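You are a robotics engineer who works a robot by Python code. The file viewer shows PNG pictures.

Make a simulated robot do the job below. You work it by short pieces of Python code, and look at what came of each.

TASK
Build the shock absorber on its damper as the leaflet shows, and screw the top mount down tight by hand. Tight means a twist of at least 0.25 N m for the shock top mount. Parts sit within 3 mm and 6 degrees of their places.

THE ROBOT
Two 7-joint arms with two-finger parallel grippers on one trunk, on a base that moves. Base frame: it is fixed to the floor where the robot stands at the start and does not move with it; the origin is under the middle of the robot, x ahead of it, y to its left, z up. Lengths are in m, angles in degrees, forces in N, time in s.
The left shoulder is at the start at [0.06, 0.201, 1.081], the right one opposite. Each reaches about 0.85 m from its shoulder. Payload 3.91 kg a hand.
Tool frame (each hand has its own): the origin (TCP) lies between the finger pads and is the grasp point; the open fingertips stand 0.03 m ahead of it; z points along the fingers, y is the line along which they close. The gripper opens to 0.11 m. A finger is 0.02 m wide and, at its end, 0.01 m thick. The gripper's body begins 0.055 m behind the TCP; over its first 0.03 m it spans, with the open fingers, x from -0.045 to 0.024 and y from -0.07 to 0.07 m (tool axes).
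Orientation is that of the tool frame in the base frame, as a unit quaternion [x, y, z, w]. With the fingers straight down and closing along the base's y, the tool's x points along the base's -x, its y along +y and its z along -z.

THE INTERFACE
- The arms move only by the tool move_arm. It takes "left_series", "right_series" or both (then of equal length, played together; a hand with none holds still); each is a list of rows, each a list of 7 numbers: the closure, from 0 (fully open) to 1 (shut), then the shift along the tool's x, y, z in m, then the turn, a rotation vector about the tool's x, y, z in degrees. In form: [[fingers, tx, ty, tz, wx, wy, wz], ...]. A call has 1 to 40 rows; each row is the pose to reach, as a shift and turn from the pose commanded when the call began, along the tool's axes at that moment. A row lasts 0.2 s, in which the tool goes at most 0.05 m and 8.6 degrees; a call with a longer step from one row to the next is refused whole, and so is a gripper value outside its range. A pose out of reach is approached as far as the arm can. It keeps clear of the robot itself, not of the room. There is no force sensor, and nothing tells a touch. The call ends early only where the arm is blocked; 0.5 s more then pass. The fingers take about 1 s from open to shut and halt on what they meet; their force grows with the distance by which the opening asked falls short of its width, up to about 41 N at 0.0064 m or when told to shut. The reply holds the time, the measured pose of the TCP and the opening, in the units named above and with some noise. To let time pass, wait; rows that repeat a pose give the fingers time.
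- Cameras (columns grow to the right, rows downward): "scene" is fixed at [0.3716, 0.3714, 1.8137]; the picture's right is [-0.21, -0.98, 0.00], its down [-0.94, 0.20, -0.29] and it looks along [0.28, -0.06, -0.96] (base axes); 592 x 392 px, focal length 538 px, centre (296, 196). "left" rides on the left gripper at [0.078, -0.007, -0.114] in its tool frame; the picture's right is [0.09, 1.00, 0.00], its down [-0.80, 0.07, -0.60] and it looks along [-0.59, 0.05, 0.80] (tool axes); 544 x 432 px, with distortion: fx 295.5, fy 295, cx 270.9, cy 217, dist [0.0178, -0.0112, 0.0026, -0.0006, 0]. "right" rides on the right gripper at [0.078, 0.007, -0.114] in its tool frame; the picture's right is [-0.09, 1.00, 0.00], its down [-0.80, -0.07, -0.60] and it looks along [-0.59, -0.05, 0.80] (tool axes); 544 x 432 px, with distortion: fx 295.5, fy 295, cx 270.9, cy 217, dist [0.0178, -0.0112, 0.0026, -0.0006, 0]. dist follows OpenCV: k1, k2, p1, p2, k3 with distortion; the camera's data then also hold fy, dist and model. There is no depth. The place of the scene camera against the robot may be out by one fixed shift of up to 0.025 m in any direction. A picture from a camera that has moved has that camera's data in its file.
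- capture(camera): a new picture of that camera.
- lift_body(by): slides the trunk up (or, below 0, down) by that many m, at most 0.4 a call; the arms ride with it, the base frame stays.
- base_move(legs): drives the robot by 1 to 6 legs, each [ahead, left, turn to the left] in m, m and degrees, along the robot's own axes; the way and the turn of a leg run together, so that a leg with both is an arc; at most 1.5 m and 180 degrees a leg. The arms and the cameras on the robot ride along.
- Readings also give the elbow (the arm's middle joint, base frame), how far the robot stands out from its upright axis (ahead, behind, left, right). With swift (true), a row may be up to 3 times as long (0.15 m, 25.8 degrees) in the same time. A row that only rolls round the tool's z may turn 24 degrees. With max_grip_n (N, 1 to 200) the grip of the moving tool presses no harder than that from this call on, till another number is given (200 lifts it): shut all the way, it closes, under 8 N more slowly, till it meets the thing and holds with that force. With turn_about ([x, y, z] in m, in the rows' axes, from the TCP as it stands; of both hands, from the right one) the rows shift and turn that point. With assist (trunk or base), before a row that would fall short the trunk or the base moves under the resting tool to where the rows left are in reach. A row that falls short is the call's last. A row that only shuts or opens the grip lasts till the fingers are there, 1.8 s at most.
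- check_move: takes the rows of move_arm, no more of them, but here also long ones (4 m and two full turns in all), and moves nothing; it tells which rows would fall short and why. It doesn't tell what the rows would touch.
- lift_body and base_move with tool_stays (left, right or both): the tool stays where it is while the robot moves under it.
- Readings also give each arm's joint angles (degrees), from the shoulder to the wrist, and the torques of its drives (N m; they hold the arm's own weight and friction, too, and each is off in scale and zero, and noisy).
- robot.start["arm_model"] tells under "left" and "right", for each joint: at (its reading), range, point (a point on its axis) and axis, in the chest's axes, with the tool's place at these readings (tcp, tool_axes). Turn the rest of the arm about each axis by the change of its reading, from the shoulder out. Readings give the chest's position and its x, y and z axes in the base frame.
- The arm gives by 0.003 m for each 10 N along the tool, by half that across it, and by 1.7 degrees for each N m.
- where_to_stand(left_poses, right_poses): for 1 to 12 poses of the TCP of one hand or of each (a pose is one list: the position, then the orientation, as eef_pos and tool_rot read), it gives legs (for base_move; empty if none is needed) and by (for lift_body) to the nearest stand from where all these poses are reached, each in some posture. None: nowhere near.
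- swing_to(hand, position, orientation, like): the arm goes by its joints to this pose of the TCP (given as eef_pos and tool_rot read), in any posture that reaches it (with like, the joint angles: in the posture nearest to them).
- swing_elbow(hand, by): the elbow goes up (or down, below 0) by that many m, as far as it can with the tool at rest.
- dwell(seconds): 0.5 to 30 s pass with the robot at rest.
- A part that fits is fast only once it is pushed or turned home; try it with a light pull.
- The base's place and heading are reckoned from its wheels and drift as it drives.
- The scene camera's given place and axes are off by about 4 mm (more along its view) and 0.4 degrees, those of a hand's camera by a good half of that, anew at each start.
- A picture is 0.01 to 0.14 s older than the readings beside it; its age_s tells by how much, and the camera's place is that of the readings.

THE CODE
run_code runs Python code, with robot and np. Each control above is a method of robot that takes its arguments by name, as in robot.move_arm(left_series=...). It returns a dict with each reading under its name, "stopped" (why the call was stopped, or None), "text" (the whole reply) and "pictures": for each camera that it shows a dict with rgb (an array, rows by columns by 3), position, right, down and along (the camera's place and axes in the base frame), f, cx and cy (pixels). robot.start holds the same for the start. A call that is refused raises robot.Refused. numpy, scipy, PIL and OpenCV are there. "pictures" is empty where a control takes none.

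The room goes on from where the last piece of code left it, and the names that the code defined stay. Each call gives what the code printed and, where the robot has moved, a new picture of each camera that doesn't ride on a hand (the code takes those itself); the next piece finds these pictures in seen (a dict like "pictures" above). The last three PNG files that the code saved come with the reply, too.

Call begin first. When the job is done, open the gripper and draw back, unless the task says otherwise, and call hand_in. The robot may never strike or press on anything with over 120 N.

Request:
begin()

```text
The code runs in /workdir/runs/start0.
time_s: 0.0
left_eef_pos: [0.3933, 0.3013, 1.1864]
left_tool_rot: [-0.001, 1.0, 0.0, 0.0]
left_gripper_width: 0.1097
left_joint angles: [1.3, 3.5, 3.9, 88.7, -20.3, 88.9, 3.2]
left_joint torques: [-3.05, -7.61, 2.97, -4.87, 0.01, 0.07, 0.09]
left_elbow: [0.0794, 0.318, 1.3999]
right_eef_pos: [0.3726, -0.0581, 1.1825]
right_tool_rot: [0.0, 1.0, 0.0, 0.0]
right_gripper_width: 0.1098
right_joint angles: [-40.4, 16.0, -3.4, 90.0, -15.0, 86.5, 39.6]
right_joint torques: [-0.33, -6.46, 2.32, -5.84, -0.03, 0.0, 0.01]
right_elbow: [0.1328, -0.2586, 1.4072]
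trunk travel left (down, up): [-0.525, 0.065]
robot x, y, heading: [-0.0004, -0.0041, 0.1]
stands out: [0.439, 0.287, 0.38, 0.328]
chest position: [0.0011, 0.0009, 1.0817]
chest axes: [[1.0, 0.0, -0.0013], [0.0, 1.0, -0.0005], [0.0013, 0.0005, 1.0]]
at 0 s; pictures: scene
```

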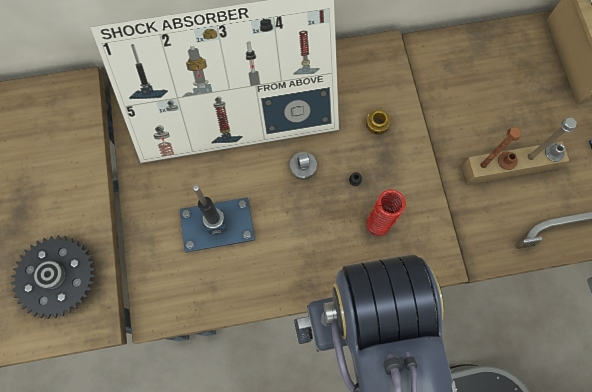

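```python
from PIL import Image
import cv2, json
print(robot.start.keys())
for k,v in robot.start.items():
    if k not in('pictures',): print(k, v if k!='text' else '')
p=robot.start['pictures']['scene']
print({k:v for k,v in p.items() if k!='rgb'})
im=Image.fromarray(p['rgb'])
im.crop((80,0,350,170)).resize((1350,850),Image.BICUBIC).save('leaf.png')
for c in('left','right'):
    r=robot.capture(camera=c)
    q=r['pictures'][c]
    print({k:v for k,v in q.items() if k!='rgb'})
    Image.fromarray(q['rgb']).save(c+'.png')
```

```text
dict_keys(['stopped', 'text', 'time_s', 'left_eef_pos', 'left_tool_rot', 'left_gripper_width', 'left_joint angles', 'left_joint torques', 'left_elbow', 'right_eef_pos', 'right_tool_rot', 'right_gripper_width', 'right_joint angles', 'right_joint torques', 'right_elbow', 'trunk travel left (down, up)', 'robot x, y, heading', 'stands out', 'chest position', 'chest axes', 'pictures', 'arm_model'])
stopped None
text 
time_s 0.0
left_eef_pos [0.3933, 0.3013, 1.1864]
left_tool_rot [-0.001, 1.0, 0.0, 0.0]
left_gripper_width 0.1097
left_joint angles [1.3, 3.5, 3.9, 88.7, -20.3, 88.9, 3.2]
left_joint torques [-3.05, -7.61, 2.97, -4.87, 0.01, 0.07, 0.09]
left_elbow [0.0794, 0.318, 1.3999]
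right_eef_pos [0.3726, -0.0581, 1.1825]
right_tool_rot [0.0, 1.0, 0.0, 0.0]
right_gripper_width 0.1098
right_joint angles [-40.4, 16.0, -3.4, 90.0, -15.0, 86.5, 39.6]
right_joint torques [-0.33, -6.46, 2.32, -5.84, -0.03, 0.0, 0.01]
right_elbow [0.1328, -0.2586, 1.4072]
trunk travel left (down, up) [-0.525, 0.065]
robot x, y, heading [-0.0004, -0.0041, 0.1]
stands out [0.439, 0.287, 0.38, 0.328]
chest position [0.0011, 0.0009, 1.0817]
chest axes [[1.0, 0.0, -0.0013], [0.0, 1.0, -0.0005], [0.0013, 0.0005, 1.0]]
arm_model {'left': {'at': [1.28, 3.46, 3.88, 88.68, -20.27, 88.88, 3.17], 'range': [[-129.0, 129.0], [-84.0, 118.0], [-147.0, 147.0], [2.0, 152.0], [-164.0, 164.0], [-115.0, 115.0], [-172.0, 172.0]], 'point': [[0.0588, 0.1457, -0.1508], [0.0586, 0.2009, 0.0004], [0.0646, 0.2356, 0.0955], [0.0786, 0.3168, 0.3173], [0.1782, 0.3113, 0.3155], [0.39, 0.2995, 0.3116], [0.3902, 0.2996, 0.2416]], 'axis': [[-0.0012, 0.3424, 0.9396], [-0.0219, 0.9393, -0.3424], [-0.0591, -0.3431, -0.9375], [0.0458, 0.9372, -0.3458], [-0.9983, 0.0554, 0.018], [0.0554, 0.9985, 0.0006], [-0.0016, -0.0005, 1.0]], 'slides': [False, False, False, False, False, False, False], 'tcp': [0.3904, 0.2996, 0.1066], 'tool_axes': [[-1.0, 0.0001, -0.0016], [0.0001, 1.0, 0.0005], [0.0016, 0.0005, -1.0]]}, 'right': {'at': [-40.36, 15.99, -3.38, 89.98, -15.0, 86.53, 39.57], 'range': [[-129.0, 129.0], [-84.0, 118.0], [-147.0, 147.0], [2.0, 152.0], [-164.0, 164.0], [-115.0, 115.0], [-172.0, 172.0]], 'point': [[0.0588, -0.1467, -0.151], [0.0586, -0.202, 0.0002], [0.0798, -0.2184, 0.098], [0.1291, -0.2569, 0.3262], [0.206, -0.1934, 0.3203], [0.3692, -0.0585, 0.3078], [0.3694, -0.0585, 0.2378]], 'axis': [[0.0012, 0.3434, -0.9392], [-0.648, 0.7156, 0.2608], [0.2087, -0.1625, 0.9644], [-0.6036, 0.7545, 0.2578], [0.7696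, 0.6358, -0.059], [-0.637, 0.7709, -0.0007], [0.0017, 0.0005, -1.0]], 'slides': [False, False, False, False, False, False, False], 'tcp': [0.3696, -0.0584, 0.1028], 'tool_axes': [[-1.0, 0.0001, -0.0017], [0.0001, 1.0, 0.0005], [0.0017, 0.0005, -1.0]]}}
{'position': array([0.3716, 0.3714, 1.8137]), 'right': array([-0.2112, -0.9774,  0.    ]), 'down': array([-0.9351,  0.202 , -0.2911]), 'along': array([ 0.2845, -0.0615, -0.9567]), 'f': 538.5, 'cx': 296.0, 'cy': 196.0, 'age_s': 0.109}
{'position': array([0.3156, 0.294 , 1.2978]), 'right': array([-0.0896,  0.996 , -0.0017]), 'down': array([0.8016, 0.0731, 0.5934]), 'along': array([ 0.5911,  0.0518, -0.8049]), 'f': 295.5, 'cx': 270.9, 'cy': 217.0, 'fy': 295.0, 'dist': array([ 0.0178, -0.0112,  0.0026, -0.0006,  0.    ]), 'model': 'radial', 'age_s': 0.108}
{'position': array([ 0.2962, -0.0503,  1.2967]), 'right': array([ 8.95e-02,  9.96e-01, -1.00e-04]), 'down': array([ 0.8008, -0.072 ,  0.5945]), 'along': array([ 0.5921, -0.0533, -0.8041]), 'f': 295.5, 'cx': 270.9, 'cy': 217.0, 'fy': 295.0, 'dist': array([ 0.0178, -0.0112,  0.0026, -0.0006,  0.    ]), 'model': 'radial', 'age_s': 0.107}
at 0 s; pictures: leaf.png, left.png, right.png
```

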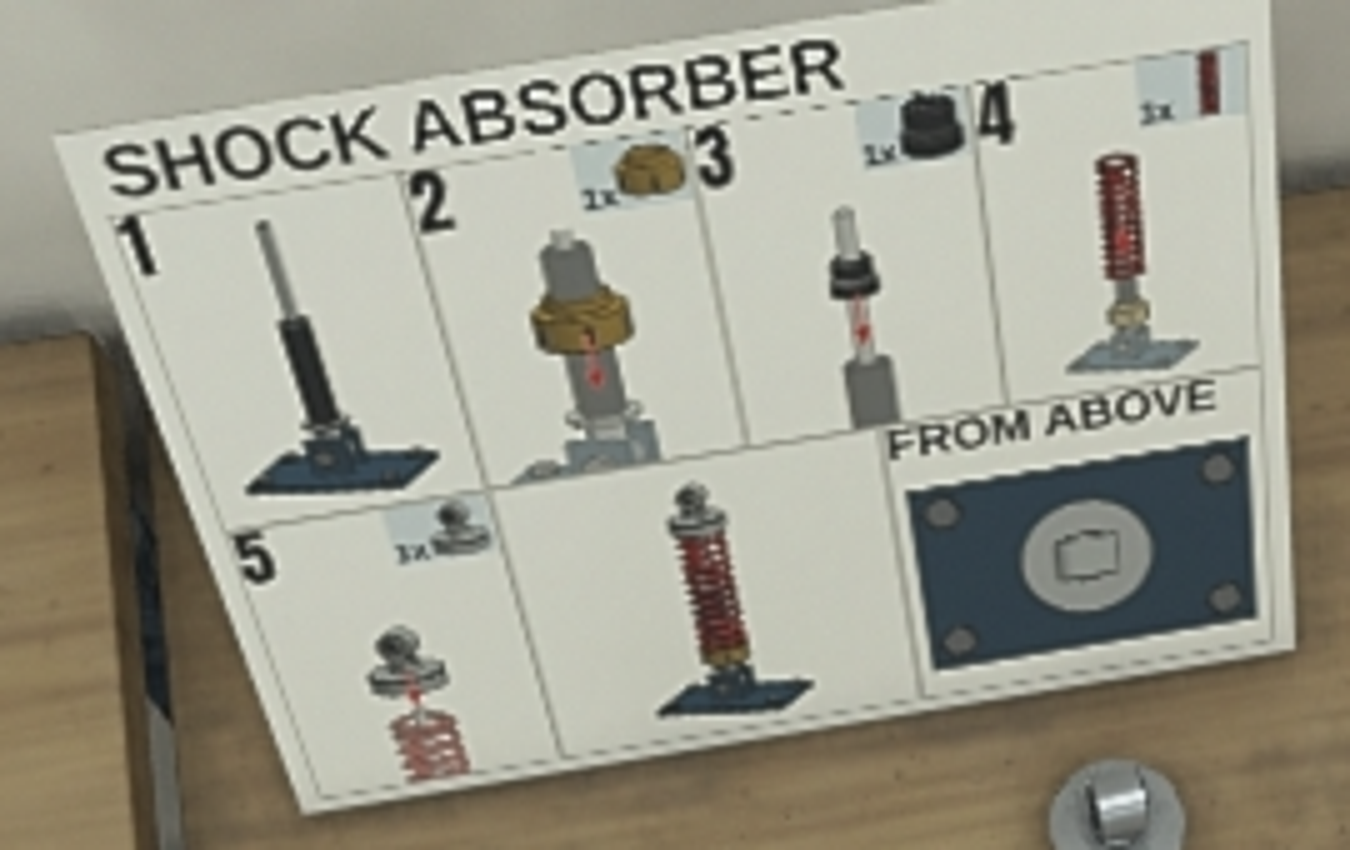

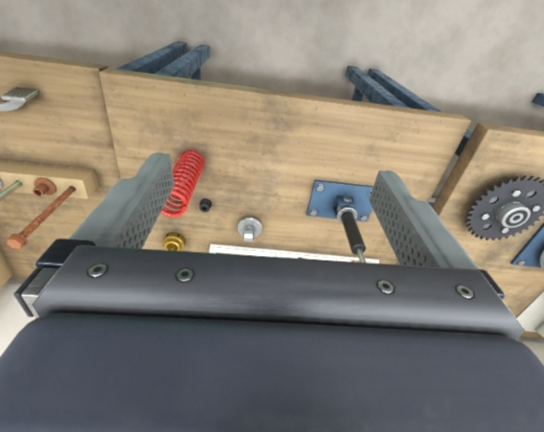

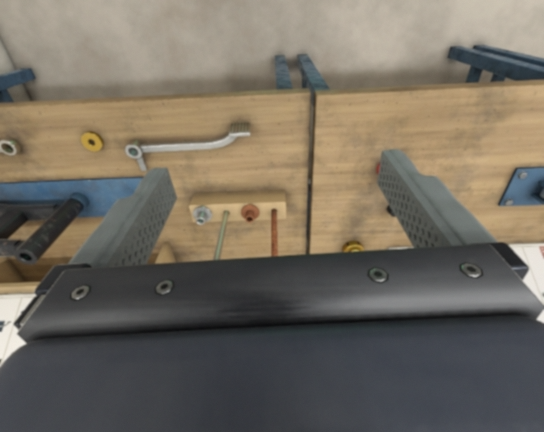

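```python
from scipy.spatial.transform import Rotation as Rot
def ray(p,u,v):
    if 'dist' in p:
        K=np.array([[p['f'],0,p['cx']],[0,p['fy'],p['cy']],[0,0,1]])
        x,y=cv2.undistortPoints(np.array([[[u,v]]],float),K,np.array(p['dist']))[0,0]
    else:
        x=(u-p['cx'])/p['f'];y=(v-p['cy'])/p['f']
    d=np.array(p['along'])+x*np.array(p['right'])+y*np.array(p['down'])
    return np.array(p['position']),d/np.linalg.norm(d)
def proj(p,X):
    X=np.atleast_2d(X)-np.array(p['position'])
    c=np.stack([X@p['right'],X@p['down'],X@p['along']],1)
    if 'dist' in p:
        K=np.array([[p['f'],0,p['cx']],[0,p['fy'],p['cy']],[0,0,1]])
        return cv2.projectPoints(c,np.zeros(3),np.zeros(3),K,np.array(p['dist']))[0][:,0]
    return np.stack([p['cx']+p['f']*c[:,0]/c[:,2],p['cy']+p['f']*c[:,1]/c[:,2]],1)
def tri(obs):
    A=np.zeros((3,3));b=np.zeros(3);rs=[ray(*o) for o in obs]
    for o,d in rs:
        M=np.eye(3)-np.outer(d,d);A+=M;b+=M@o
    X=np.linalg.solve(A,b)
    return X,[float(np.linalg.norm(np.cross(X-o,d))) for o,d in rs]
def onz(p,u,v,z):
    o,d=ray(p,u,v);return o+d*(z-o[2])/d[2]
np.set_printoptions(precision=4,suppress=True)
S0=robot.start['pictures']['scene']
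L0=robot.capture(camera='left')['pictures']['left']
for n,a,b in [('mount',(303,166),(250,229)),('bump',(355,179),(205,205)),('collar',(378,122),(174,242)),('sprtop',(392,201),(173,210)),('sprbot',(378,227),(192,158)),('bolt nl',(189,245),(368,194)),('bolt nr',(247,235),(320,187)),('bolt fr',(242,205),(314,212)),('rodtop',(197,188),(364,263))]:
    print(n,*tri([(S0,*a),(L0,*b)]))
Image.fromarray(S0['rgb']).crop((160,90,430,270)).resize((1350,900),Image.BICUBIC).save('a.png')
```

```text
mount [0.7406 0.2801 0.7724] [0.0033967917185140518, 0.0033967917185141468]
bump [0.6983 0.1772 0.7497] [0.0022688038404360344, 0.002268803840435977]
collar [0.8127 0.0982 0.7526] [0.0023159491431081064, 0.0023159491431081675]
sprtop [0.595  0.1585 0.9172] [0.005565029689047532, 0.005565029689047599]
sprbot [0.5912 0.1537 0.738 ] [0.001814822913628233, 0.0018148229136283347]
bolt nl [0.6325 0.5329 0.755 ] [0.0015666455103952217, 0.0015666455103954095]
bolt nr [0.6227 0.42   0.7644] [0.004047048942830142, 0.004047048942830205]
bolt fr [0.6857 0.4183 0.7662] [0.003921294679743843, 0.003921294679743863]
rodtop [0.6825 0.4858 0.9224] [0.008025132894541641, 0.008025132894541638]
at 0 s; pictures: a.png
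```

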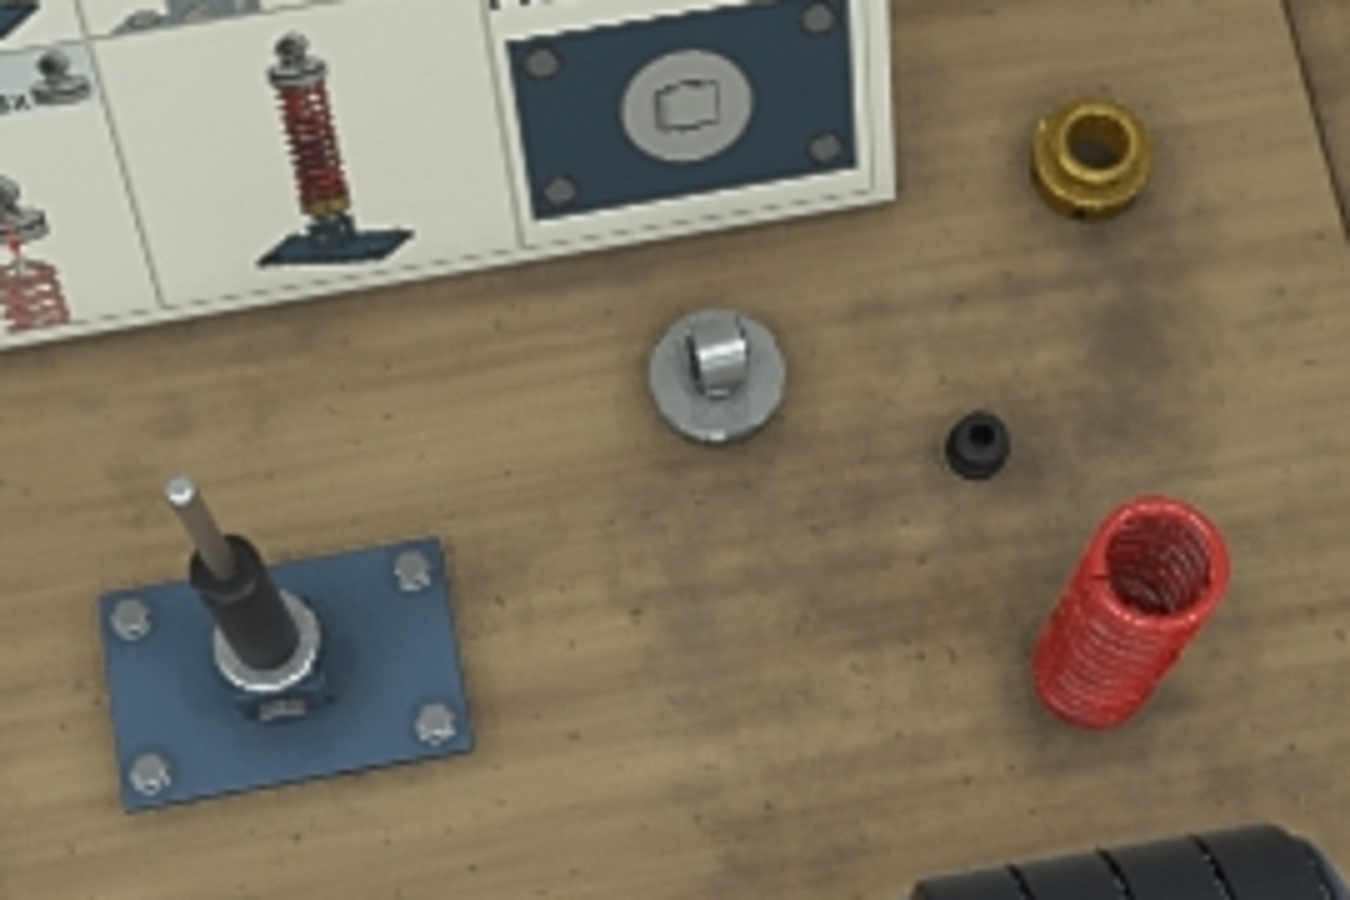

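```python
import time,datetime
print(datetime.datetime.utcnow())
AM=robot.start['arm_model']
def fk(hand,q,full=False):
    m=AM[hand];R=np.eye(3);t=np.zeros(3);pts=[];axs=[]
    for i in range(7):
        a=np.array(m['axis'][i]);a/=np.linalg.norm(a);p=np.array(m['point'][i])
        pts.append(R@p+t);axs.append(R@a)
        Ri=Rot.from_rotvec(a*np.radians(q[i]-m['at'][i])).as_matrix()
        t=t+R@(p-Ri@p);R=R@Ri
    P=R@np.array(m['tcp'])+t;Rt=R@np.array(m['tool_axes']).T
    return (P,Rt,np.array(pts),np.array(axs)) if full else (P,Rt)
rs=[robot.capture(camera='left') for i in range(8)]
print(rs[0]['text'])
for k in['left_eef_pos','left_tool_rot','left_joint angles','left_joint torques','left_gripper_width']:
    A=np.array([r[k] for r in rs]);print(k,A.mean(0),A.std(0))
print(np.array([r['pictures']['left']['position'] for r in rs]))
print(fk('left',rs[0]['left_joint angles']))
for n,uv in [('edge',(132,342)),('edge',(467,281)),('leafL',(140,162)),('leafR',(339,129)),('back',(401,31))]:
    print(n,onz(S0,*uv,0.745))
```

```text
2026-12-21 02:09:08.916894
taken
Traceback (most recent call last):
  File "code3", line 17, in <module>
    A=np.array([r[k] for r in rs]);print(k,A.mean(0),A.std(0))
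                ~^^^
KeyError: 'left_eef_pos'
at 0 s; pictures: none, as the robot has not moved
```

```python
print(rs[0].keys())
print(np.array([r['pictures']['left']['position'] for r in rs]))
rs=[robot.dwell(seconds=0.5) for i in range(8)]
print(rs[0]['text'])
for k in['left_eef_pos','left_tool_rot','left_joint angles','left_joint torques','left_gripper_width','chest position','robot x, y, heading']:
    A=np.array([r[k] for r in rs]);print(k,A.mean(0),A.std(0))
print(fk('left',rs[0]['left_joint angles']))
for n,uv in [('edge',(132,342)),('edge',(467,281)),('leafL',(140,162)),('leafR',(339,129)),('back',(401,31))]:
    print(n,onz(S0,*uv,0.745))
```

```text
dict_keys(['stopped', 'text', 'taken', 'pictures'])
[[0.3156 0.294  1.2978]
 [0.3156 0.294  1.2978]
 [0.3156 0.294  1.2978]
 [0.3156 0.294  1.2978]
 [0.3156 0.294  1.2978]
 [0.3156 0.294  1.2978]
 [0.3156 0.294  1.2978]
 [0.3156 0.294  1.2978]]
time_s: 0.5
left_eef_pos: [0.3934, 0.3011, 1.1867]
left_tool_rot: [-0.001, 1.0, -0.001, 0.0]
left_gripper_width: 0.1097
left_joint angles: [1.3, 3.5, 3.9, 88.6, -20.2, 89.0, 3.2]
left_joint torques: [-3.02, -7.32, 2.87, -4.79, 0.03, 0.04, 0.12]
left_elbow: [0.0776, 0.3183, 1.3973]
right_eef_pos: [0.3726, -0.0582, 1.183]
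right_tool_rot: [0.0, 1.0, -0.001, 0.0]
right_gripper_width: 0.1098
right_joint angles: [-40.4, 16.0, -3.4, 89.9, -15.0, 86.7, 39.5]
right_joint torques: [-0.69, -6.15, 2.46, -6.02, -0.03, -0.02, -0.01]
right_elbow: [0.1328, -0.2586, 1.4072]
trunk travel left (down, up): [-0.525, 0.065]
robot x, y, heading: [-0.0004, -0.0041, 0.1]
stands out: [0.439, 0.287, 0.38, 0.328]
chest position: [0.0011, 0.0009, 1.0817]
chest axes: [[1.0, 0.0, -0.0013], [0.0, 1.0, -0.0005], [0.0013, 0.0005, 1.0]]
left_eef_pos [0.3934 0.3012 1.1866] [0. 0. 0.]
left_tool_rot [-0.001  1.    -0.001  0.   ] [0. 0. 0. 0.]
left_joint angles [  1.3   3.5   3.9  88.6 -20.2  89.    3.2] [0. 0. 0. 0. 0. 0. 0.]
left_joint torques [-2.9325 -7.59    2.8512 -4.7675  0.0275  0.0713  0.09  ] [0.0634 0.1232 0.0788 0.0661 0.0083 0.0176 0.0206]
left_gripper_width 0.1097 0.0
chest position [0.0011 0.0009 1.0817] [0. 0. 0.]
robot x, y, heading [-0.0004 -0.0041  0.1   ] [0. 0. 0.]
(array([0.3903, 0.2994, 0.1068]), array([[-1.    , -0.0007,  0.0001],
       [-0.0007,  1.    , -0.0007],
       [-0.0001, -0.0007, -1.    ]]))
edge [0.4699 0.6716 0.745 ]
edge [0.446 0.009 0.745]
leafL [0.8326 0.6093 0.745 ]
leafR [0.8174 0.1802 0.745 ]
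back [ 1.0243 -0.0154  0.745 ]
at 4 s; pictures: scene
```

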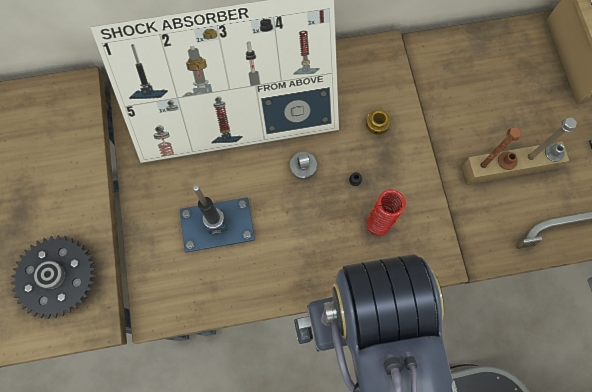

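```python
for z in (0.15,0.25,0.35): print(onz(S0,480,365,z), onz(S0,520,385,z))
for n,uv,z in [('rackL',(467,165),0.775),('rackR',(568,150),0.775),('wrench',(522,243),0.75),('gear',(52,275),0.77)]:
    print(n,onz(S0,*uv,z))
r=robot.base_move(legs=[[0.10,0.25,0]])
print(r['text'])
```

```text
[ 0.2428 -0.1557  0.15  ] [ 0.1649 -0.2526  0.15  ]
[ 0.2506 -0.1241  0.25  ] [ 0.1773 -0.2151  0.25  ]
[ 0.2583 -0.0924  0.35  ] [ 0.1898 -0.1776  0.35  ]
rackL [ 0.6714 -0.0524  0.775 ]
rackR [ 0.6589 -0.2667  0.775 ]
wrench [ 0.4953 -0.1204  0.75  ]
gear [0.6254 0.8006 0.77  ]
time_s: 6.3
left_eef_pos: [0.4901, 0.5529, 1.1846]
left_tool_rot: [-0.004, 1.0, -0.002, -0.001]
left_gripper_width: 0.1097
left_joint angles: [1.3, 3.5, 3.9, 88.6, -20.2, 89.0, 3.2]
left_joint torques: [-2.93, -8.03, 2.78, -4.8, 0.05, 0.12, 0.1]
left_elbow: [0.1789, 0.5676, 1.3984]
right_eef_pos: [0.4717, 0.1953, 1.1822]
right_tool_rot: [-0.005, 1.0, -0.001, -0.002]
right_gripper_width: 0.1098
right_joint angles: [-40.3, 16.1, -3.4, 89.9, -15.0, 86.6, 39.5]
right_joint torques: [-0.7, -6.73, 2.35, -5.97, -0.04, 0.03, 0.04]
right_elbow: [0.2314, -0.0066, 1.4076]
trunk travel left (down, up): [-0.525, 0.065]
robot x, y, heading: [0.0978, 0.2504, 0.6]
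stands out: [0.439, 0.287, 0.38, 0.327]
chest position: [0.0998, 0.2507, 1.0812]
chest axes: [[1.0, 0.0088, -0.0015], [-0.0088, 1.0, -0.0008], [0.0014, 0.0008, 1.0]]
at 6 s; pictures: scene
```

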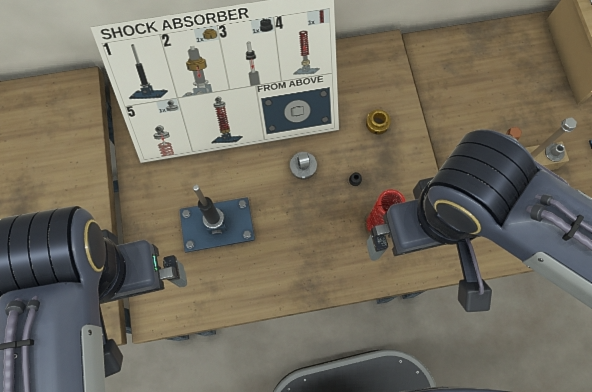

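```python
ST={'r':r}
GR={'left':0.0,'right':0.0}
def upd(r):
    if 'left_eef_pos' in r: ST['r']=r
    return r
def pose(h):
    r=ST['r'];return np.array(r[h+'_eef_pos']),Rot.from_quat(r[h+'_tool_rot']).as_matrix()
def ori(th,psi):
    # th: tilt from straight down; psi: heading of tool x (camera side up for th>0)
    t,s=np.radians([th,psi])
    z=np.array([np.sin(t)*np.cos(s),np.sin(t)*np.sin(s),-np.cos(t)]);x=np.array([np.cos(t)*np.cos(s),np.cos(t)*np.sin(s),np.sin(t)])
    return np.stack([x,np.cross(z,x),z],1)
def rows_to(h,P,R,step=0.03,astep=6,g=None,start=None):
    p0,R0=start if start is not None else pose(h)
    if R is None:R=R0
    d=R0.T@(np.array(P)-p0);w=np.degrees(Rot.from_matrix(R0.T@R).as_rotvec())
    n=int(max(1,np.ceil(np.linalg.norm(d)/step),np.ceil(np.linalg.norm(w)/astep)))
    g=GR[h] if g is None else g
    return [[g,*(d*k/n),*(w*k/n)] for k in range(1,n+1)]
def info(h):
    r=ST['r'];p,R=pose(h)
    print(h,'t',r['time_s'],'pos',p,'z',R[:,2],'x',R[:,0],'w',r[h+'_gripper_width'],'\n   q',r[h+'_joint angles'],'tau',r[h+'_joint torques'],'elbow',r[h+'_elbow'],'stopped',r['stopped'])
def goto(h,P,R=None,step=0.03,astep=6,quiet=False,**kw):
    if R is None:R=pose(h)[1]
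    for it in range(6):
        rows=rows_to(h,P,R,step,astep)
        more=len(rows)>40
        r=upd(robot.move_arm(**{h+'_series':[[float(x) for x in w] for w in rows[:40]]},**kw))
        if r['stopped'] or not more:break
    if not quiet or r['stopped']:info(h)
    return r
def chk(h,P,R):
    rows=rows_to(h,P,R,0.05,8)
    if len(rows)>40: rows=rows_to(h,P,R,0.1,16)
    return robot.check_move(**{h+'_series':[[float(x) for x in w] for w in rows]})['text']
PICS={}
def cap(h,name=None,save=True,scale=2):
    q=robot.capture(camera=h)['pictures'][h]
    if h!='scene': q['tcp']=pose(h); q['hand']=h
    if name:PICS[name]=q
    if save:
        im=Image.fromarray(q['rgb']);im.resize((im.width*scale,im.height*scale),Image.BICUBIC).save((name or h)+'.png')
    return q
def chest():
    r=ST['r'];return np.array(r['chest position']),np.array(r['chest axes']).T
def ik(h,P,R,q0,iters=150):
    c,C=chest();Pc=C.T@(np.array(P)-c);Rc=C.T@R
    q=np.array(q0,float);lim=np.array(AM[h]['range'])
    for i in range(iters):
        p,Rt,pts,axs=fk(h,q,True)
        e=np.r_[Pc-p,0.2*Rot.from_matrix(Rc@Rt.T).as_rotvec()]
        if np.linalg.norm(e)<1e-4:return q,True
        J=np.vstack([np.cross(axs,p-pts).T,0.2*axs.T])
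        dq=np.degrees(J.T@np.linalg.solve(J@J.T+1e-4*np.eye(6),e))
        dq*=min(1,15/np.abs(dq).max())
        q=np.clip(q+dq,lim[:,0]+1,lim[:,1]-1)
    return q,False
def iks(h,P,R,n=30):
    lim=np.array(AM[h]['range']);out=[];rng=np.random.default_rng(0);c,C=chest()
    for i in range(n):
        q,ok=ik(h,P,R,rng.uniform(lim[:,0],lim[:,1])*0.7,80)
        if ok: out.append((float(np.min(np.minimum(q-lim[:,0],lim[:,1]-q))),q.round(0),(c+C@fk(h,q,True)[2][3]).round(2)))
    return sorted(out,key=lambda a:-a[0])
c,C=chest();print(c+C@fk('left',r['left_joint angles'])[0], np.array(r['chest axes']))
print(chk('left',[0.60,0.45,1.08],ori(-25,180)))
r=goto('left',[0.60,0.45,1.10],ori(-25,180))
q=cap('left','l1')
```

```text
[0.4876 0.5537 1.1872] [[ 1.      0.0088 -0.0015]
 [-0.0088  1.     -0.0008]
 [ 0.0014  0.0008  1.    ]]
every row is in reach
left t 8.6 pos [0.6001 0.4501 1.1004] z [ 0.422   0.002  -0.9066] x [-0.9066  0.0004 -0.422 ] w 0.1097 
   q [-6.5, 14.0, 6.4, 102.0, -34.6, 47.2, 27.5] tau [-3.63, -9.93, 2.95, -4.55, -0.05, -0.38, 0.05] elbow [0.2361, 0.5532, 1.3894] stopped None
at 9 s; pictures: scene, l1.png
```

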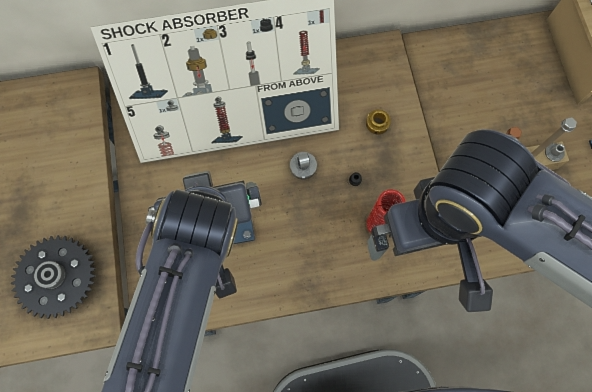

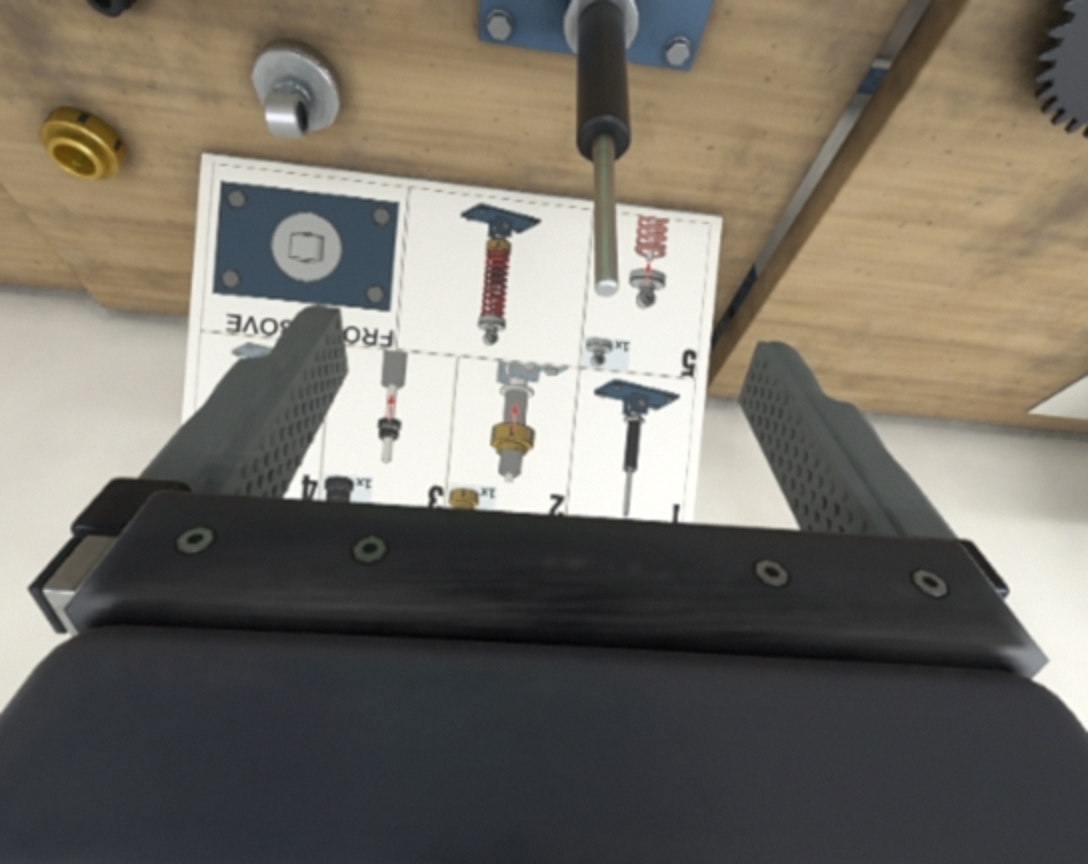

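```python
print(tri([(S0,197,188),(PICS['l1'],303,144)]))
for n,a,b in [('leafL',(140,162),(361,108)),('leafR',(339,129),(101,77))]: print(n,tri([(S0,*a),(PICS['l1'],*b)]))
goto('left',[0.62,0.36,1.12],ori(-35,180)); cap('left','l2')
goto('left',[0.58,0.50,1.10],ori(-5,180)); cap('left','l3')
```

```text
(array([0.6571, 0.4726, 1.0066]), [0.003613961496702573, 0.0036139614967026674])
leafL (array([0.8263, 0.6085, 0.7575]), [0.002116225513162019, 0.0021162255131619203])
leafR (array([0.8118, 0.1819, 0.757 ]), [0.0007624036060465128, 0.0007624036060465642])
left t 10.0 pos [0.6185 0.3611 1.1215] z [ 0.5723 -0.0038 -0.82  ] x [-0.82   -0.0012 -0.5723] w 0.1097 
   q [-19.8, 18.6, 6.2, 101.4, -48.8, 43.9, 50.1] tau [-3.63, -9.24, 2.8, -5.04, -0.37, -0.4, 0.12] elbow [0.2554, 0.5274, 1.3965] stopped None
left t 11.5 pos [0.5787 0.4981 1.0997] z [ 0.0899 -0.0022 -0.9959] x [-0.9959  0.0039 -0.0899] w 0.1097 
   q [-0.7, 18.5, 5.6, 89.2, -23.5, 70.5, 11.9] tau [-4.74, -10.72, 2.82, -4.63, -0.07, 0.07, 0.12] elbow [0.2652, 0.5613, 1.3823] stopped None
at 11 s; pictures: scene, l2.png, l3.png
```

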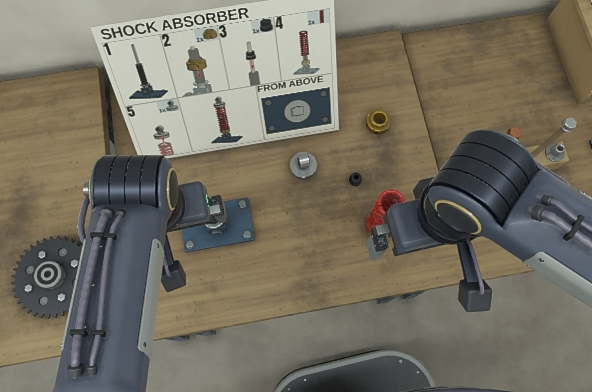

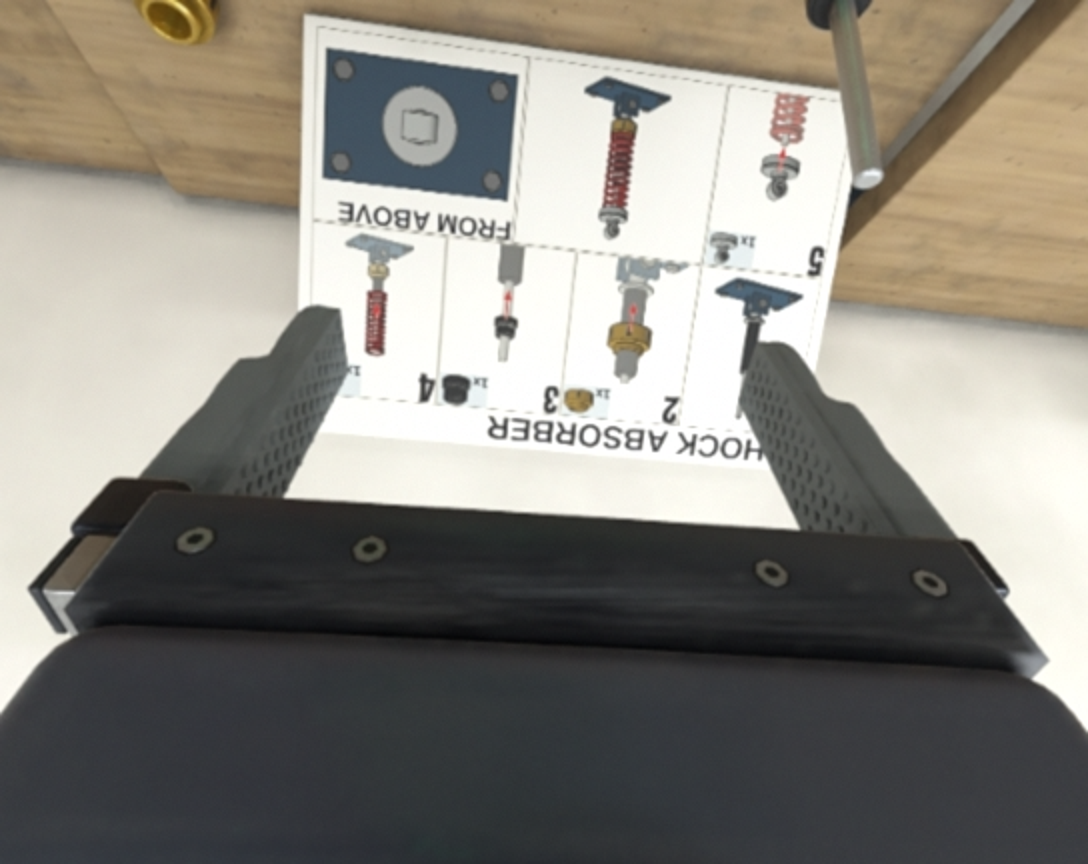

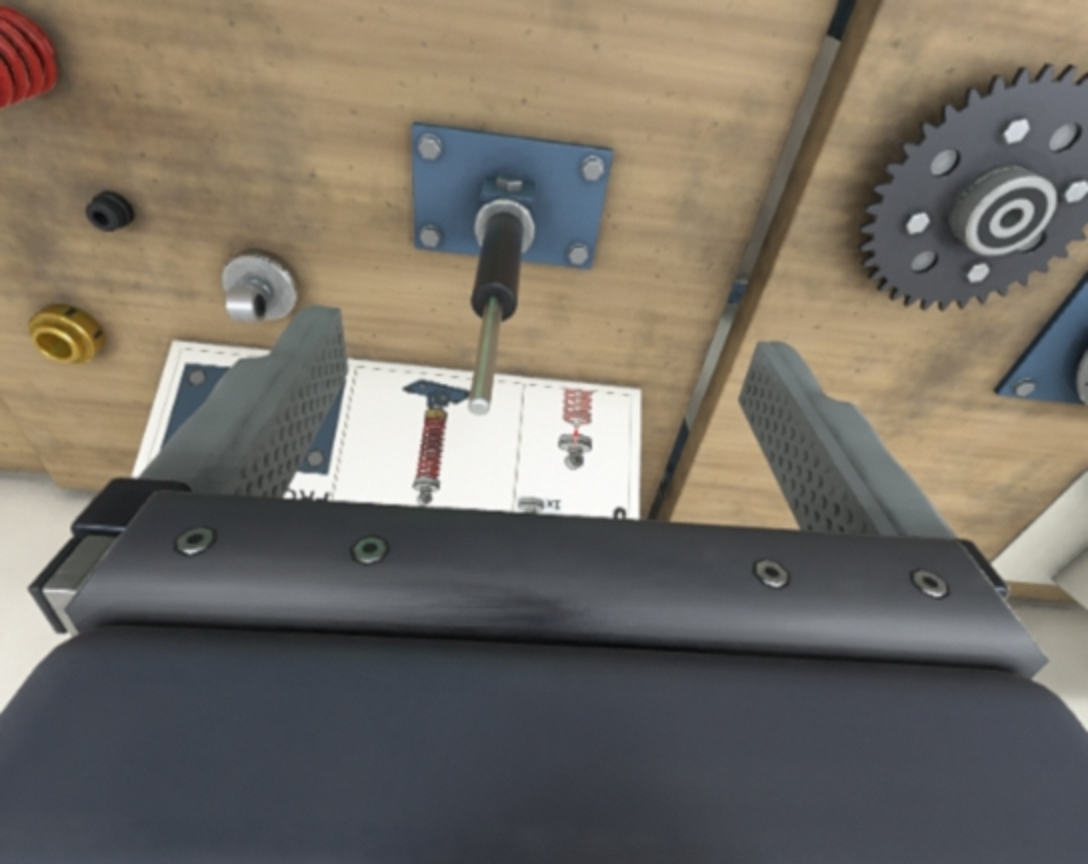

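```python
l1,l2,l3=PICS['l1'],PICS['l2'],PICS['l3']
def H(p,u,v,s=2): return (p,(u+0.5)/s-0.5,(v+0.5)/s-0.5)
print('rod',tri([H(l1,606,288),H(l2,868,178),H(l3,479,407)]))
print('leafR',tri([H(l1,202,154),H(l2,304,15),H(l3,172,340)]))
print('leafL',tri([H(l1,722,216),H(l3,641,389)]))
print('leafTL',tri([H(l2,790,469),(S0,91,27)]))
print('boltfr',tri([H(l1,498,24),H(l3,430,236),(S0,242,204)]))
print('boltfl',tri([H(l1,678,52),H(l3,578,254),(S0,186,213)]))
print('collar',tri([H(l1,72,158),H(l2,172,18),H(l3,56,343)]))
```

```text
rod (array([0.6541, 0.4757, 1.0074]), [0.001191004746274983, 0.0006207884914272706, 0.0006271774791139858])
leafR (array([0.8022, 0.1873, 0.7651]), [0.0015484165300770267, 0.0004747955422822002, 0.0012485743507506713])
leafL (array([0.8144, 0.6053, 0.7693]), [0.0007155690108591798, 0.00071556901085935])
leafTL (array([0.9753, 0.5991, 1.0194]), [0.0010014505277618556, 0.0010014505277620973])
boltfr (array([0.6933, 0.4151, 0.752 ]), [0.0009011650152710278, 0.0014696821897586974, 0.0006480579960758031])
boltfl (array([0.6963, 0.5324, 0.7569]), [0.002762764479639271, 0.002138065986920641, 0.0032357669152536976])
collar (array([0.7948, 0.1069, 0.7911]), [0.0026831525625158545, 0.000837548315007911, 0.0021252100586480658])
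at 11 s; pictures: none, as the robot has not moved
```

```python
def capr(h,name,box=None,scale=3):
    q=cap(h,name,save=False);im=Image.fromarray(q['rgb'])
    if box: im=im.crop(box)
    im=im.rotate(180);im.resize((im.width*scale,im.height*scale),Image.BICUBIC).save(name+'.png');return q
goto('left',[0.66,0.38,1.14],ori(-35,180),quiet=True)
goto('left',[0.80,0.38,1.10],ori(-35,180),quiet=True)
print(chk('left',[0.84,0.385,1.01],ori(-35,180)))
goto('left',[0.84,0.385,1.01],ori(-35,180)); capr('left','l4',(0,0,544,270))
goto('left',[0.80,0.36,0.94],ori(-30,180)); capr('left','l5',(0,0,544,270))
```

```text
every row is in reach
left t 15.8 pos [0.8403 0.3846 1.0091] z [ 0.5759 -0.0044 -0.8175] x [-0.8175  0.0007 -0.576 ] w 0.1097 
   q [-7.3, 56.8, 5.9, 55.7, -42.3, 40.6, 28.2] tau [-7.38, -18.81, 2.67, -5.03, -0.23, -0.52, 0.13] elbow [0.436, 0.4833, 1.2667] stopped None
left t 16.8 pos [0.8024 0.3609 0.9402] z [ 0.5019  0.0063 -0.8649] x [-0.8649 -0.0004 -0.5019] w 0.1097 
   q [-9.9, 58.7, 1.6, 64.8, -43.5, 36.0, 35.9] tau [-6.82, -18.94, 2.96, -4.7, -0.12, -0.29, 0.04] elbow [0.4409, 0.4647, 1.2641] stopped None
at 17 s; pictures: scene, l4.png, l5.png
```

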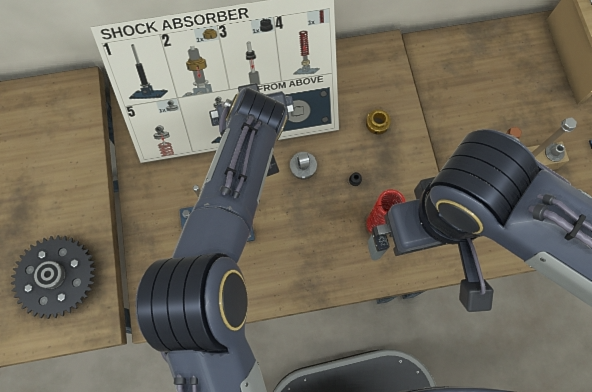

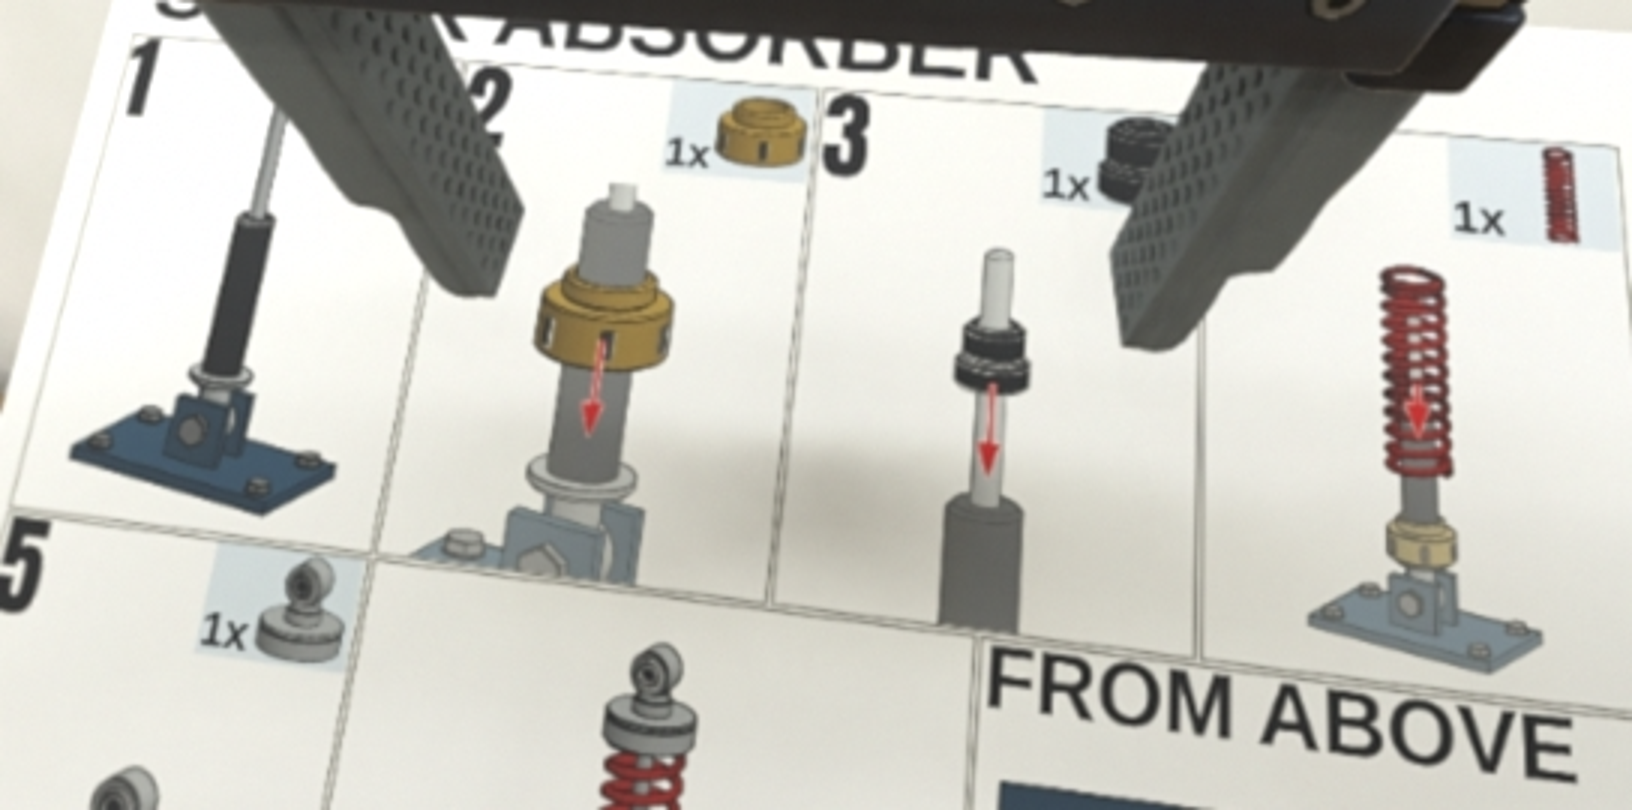

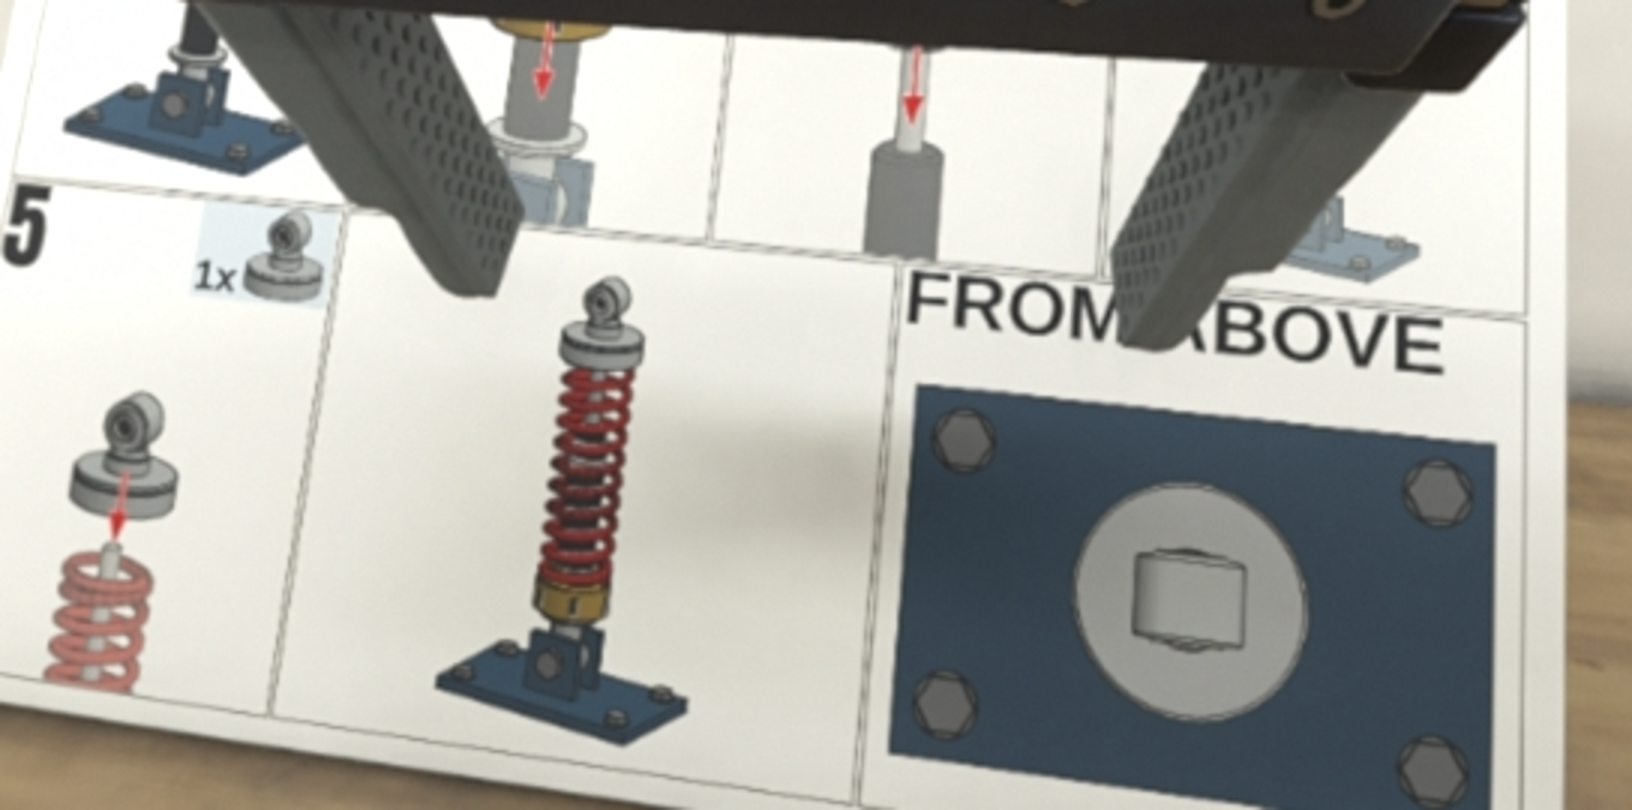

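```python
goto('left',[0.78,0.37,1.12],ori(-30,180),quiet=True)
goto('left',[0.55,0.52,1.16],ori(-10,180))
for h,P,th,ps in [('right',[0.80,0.105,0.78],60,30),('right',[0.80,0.105,0.90],60,30),('right',[0.654,0.476,1.05],60,50),('right',[0.654,0.476,0.83],60,50),('right',[0.654,0.476,0.83],60,80),('right',[0.59,0.155,0.9],80,50),('left',[0.654,0.476,0.9],80,-60),('left',[0.654,0.476,1.05],0,180),('right',[0.654,0.476,1.05],0,180),('left',[0.74,0.28,0.8],0,180),('right',[0.74,0.28,0.8],0,180)]:
    print(h,P,th,ps)
    for s in iks(h,P,ori(th,ps),24)[:4]: print('    ',round(s[0]),s[1],s[2])
```

```text
left t 21.1 pos [0.549  0.5204 1.1612] z [ 0.1793 -0.0024 -0.9838] x [-0.9838  0.0038 -0.1793] w 0.1097 
   q [1.8, 8.2, 8.4, 90.5, -22.7, 73.9, 8.8] tau [-3.84, -8.63, 3.09, -5.04, -0.08, -0.1, 0.14] elbow [0.2044, 0.5645, 1.393] stopped None
right [0.8, 0.105, 0.78] 60 30
     41 [ 18.  75.  11.  72. 123.  21.   4.] [ 0.47 -0.07  1.13]
     40 [ 23.  77.  19.  72. 124.  17.  -4.] [ 0.46 -0.1   1.11]
     32 [37. 86. 46. 72. 10. -7. 84.] [ 0.43 -0.15  1.03]
     32 [37. 86. 46. 72. 12. -7. 83.] [ 0.43 -0.15  1.03]
right [0.8, 0.105, 0.9] 60 30
     52 [30. 66. 39. 81. 24. -5. 90.] [ 0.43 -0.14  1.16]
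     51 [32. 67. 43. 81. 42. -7. 69.] [ 0.43 -0.15  1.15]
     50 [ 28.  64.  34.  81.  -5.  -5. 122.] [ 0.43 -0.13  1.17]
     48 [ 35.  70.  48.  81.  56. -10.  50.] [ 0.42 -0.16  1.13]
right [0.654, 0.476, 1.05] 60 50
     62 [-26.  56.  19.  84.  65. -11.  85.] [0.41 0.1  1.3 ]
     59 [-17.  59.  33.  84.  69. -18.  71.] [0.44 0.07 1.27]
     56 [-12.  62.  42.  84.  68. -24.  65.] [0.45 0.06 1.25]
     54 [-10.  64.  46.  84.  68. -27.  63.] [0.46 0.05 1.24]
right [0.654, 0.476, 0.83] 60 50
     32 [ -9.  86.  31.  79.  10. -25. 112.] [0.49 0.09 1.12]
     27 [ -58.   91.  -42.   79.  -26.  -39. -134.] [0.34 0.32 1.17]
     21 [ -63.   97.  -51.   79.  -26.  -42. -123.] [0.31 0.34 1.15]
     21 [  3.  97.  52.  79.  23. -30.  76.] [0.5  0.05 1.03]
right [0.654, 0.476, 0.83] 60 80
     35 [ -21.   83.    0.   65.  -99.  -32. -132.] [0.47 0.15 1.16]
     35 [-18.  83.   6.  65.  75.  29.  49.] [0.48 0.13 1.15]
     32 [-7. 86. 26. 65. 41. 18. 66.] [0.49 0.08 1.11]
     30 [-4. 88. 31. 65. 27. 16. 76.] [0.5  0.07 1.1 ]
right [0.59, 0.155, 0.9] 80 50
     34 [ 32.  57.  16. 118. 111.  51. -13.] [ 0.4  -0.15  1.2 ]
     34 [ 18.  55.   0. 118. 114.  62.  -8.] [ 0.43 -0.1   1.23]
     34 [ 42.  61.  28. 118. 109.  41. -18.] [ 0.38 -0.19  1.17]
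     32 [ 68.  86.  62. 118. -27.  -6.  95.] [ 0.29 -0.25  0.99]
left [0.654, 0.476, 0.9] 80 -60
     52 [35. 57.  7. 88. 71. 63. 29.] [0.39 0.67 1.2 ]
     52 [58. 66. 43. 88. 37. 43. 47.] [0.32 0.74 1.12]
     49 [31. 56.  1. 88. 75. 66. 28.] [0.4  0.65 1.21]
     46 [63. 72. 53. 88. 21. 39. 58.] [0.3  0.76 1.08]
left [0.654, 0.476, 1.05] 0 180
     43 [-16.  38. -20.  72.  -9.  72.   3.] [0.36 0.49 1.35]
     42 [-14.  38. -17.  72. -10.  73.   4.] [0.36 0.5  1.35]
     42 [-13.  38. -15.  72. -11.  73.   4.] [0.36 0.5  1.35]
     39 [  1.  37.   9.  72. -26.  76.  14.] [0.36 0.55 1.33]
right [0.654, 0.476, 1.05] 0 180
left [0.74, 0.28, 0.8] 0 180
     35 [-12.  83.   3.  39. -25.  64.  25.] [0.49 0.4  1.14]
     34 [-19.  84. -16.  39.  -4.  62.  18.] [0.48 0.36 1.15]
     34 [ -8.  84.  16.  39. -39.  67.  29.] [0.49 0.42 1.13]
     34 [-19.  84. -18.  39.  -2.  62.  17.] [0.48 0.36 1.15]
right [0.74, 0.28, 0.8] 0 180
     27 [-14.  90.  17.  29. -39.  71.  31.] [0.49 0.13 1.11]
     27 [-16.  90.   8.  29. -29.  70.  29.] [0.48 0.14 1.11]
     27 [-23.  90. -20.  29.   1.  68.  22.] [0.47 0.17 1.12]
     27 [-23.  90. -20.  29.   1.  68.  21.] [0.47 0.17 1.12]
at 21 s; pictures: scene
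```

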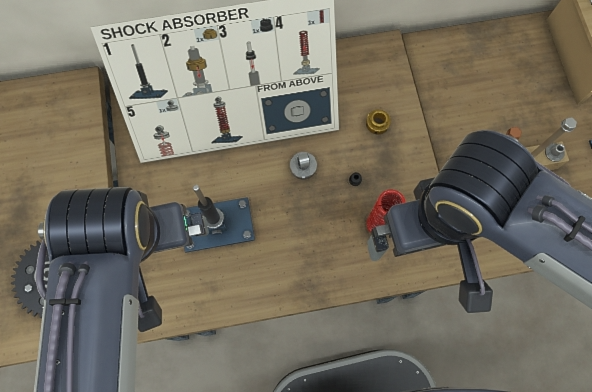

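```python
def swing(h,P,R,like):
    q,ok=ik(h,P,R,like);print('like',q.round(0),ok)
    r=upd(robot.swing_to(hand=h,position=[float(x) for x in P],orientation=[float(x) for x in Rot.from_matrix(R).as_quat()],like=[float(x) for x in q]));info(h);return r
swing('right',[0.68,0.08,1.12],ori(60,25),[15,35,10,100,120,20,0])
cap('right','r1')
```

```text
like [ 36.  22.  46. 107. 118.  -7.  23.] True
right t 25.2 pos [0.6796 0.0803 1.1206] z [ 0.783   0.3667 -0.5025] x [0.4544 0.2145 0.8646] w 0.1098 
   q [35.2, 22.0, 45.1, 106.9, 120.4, -6.8, 21.6] tau [-0.94, -10.49, 5.51, -5.21, -0.03, 0.57, -0.03] elbow [0.2613, -0.1262, 1.3478] stopped None
at 25 s; pictures: scene, r1.png
```

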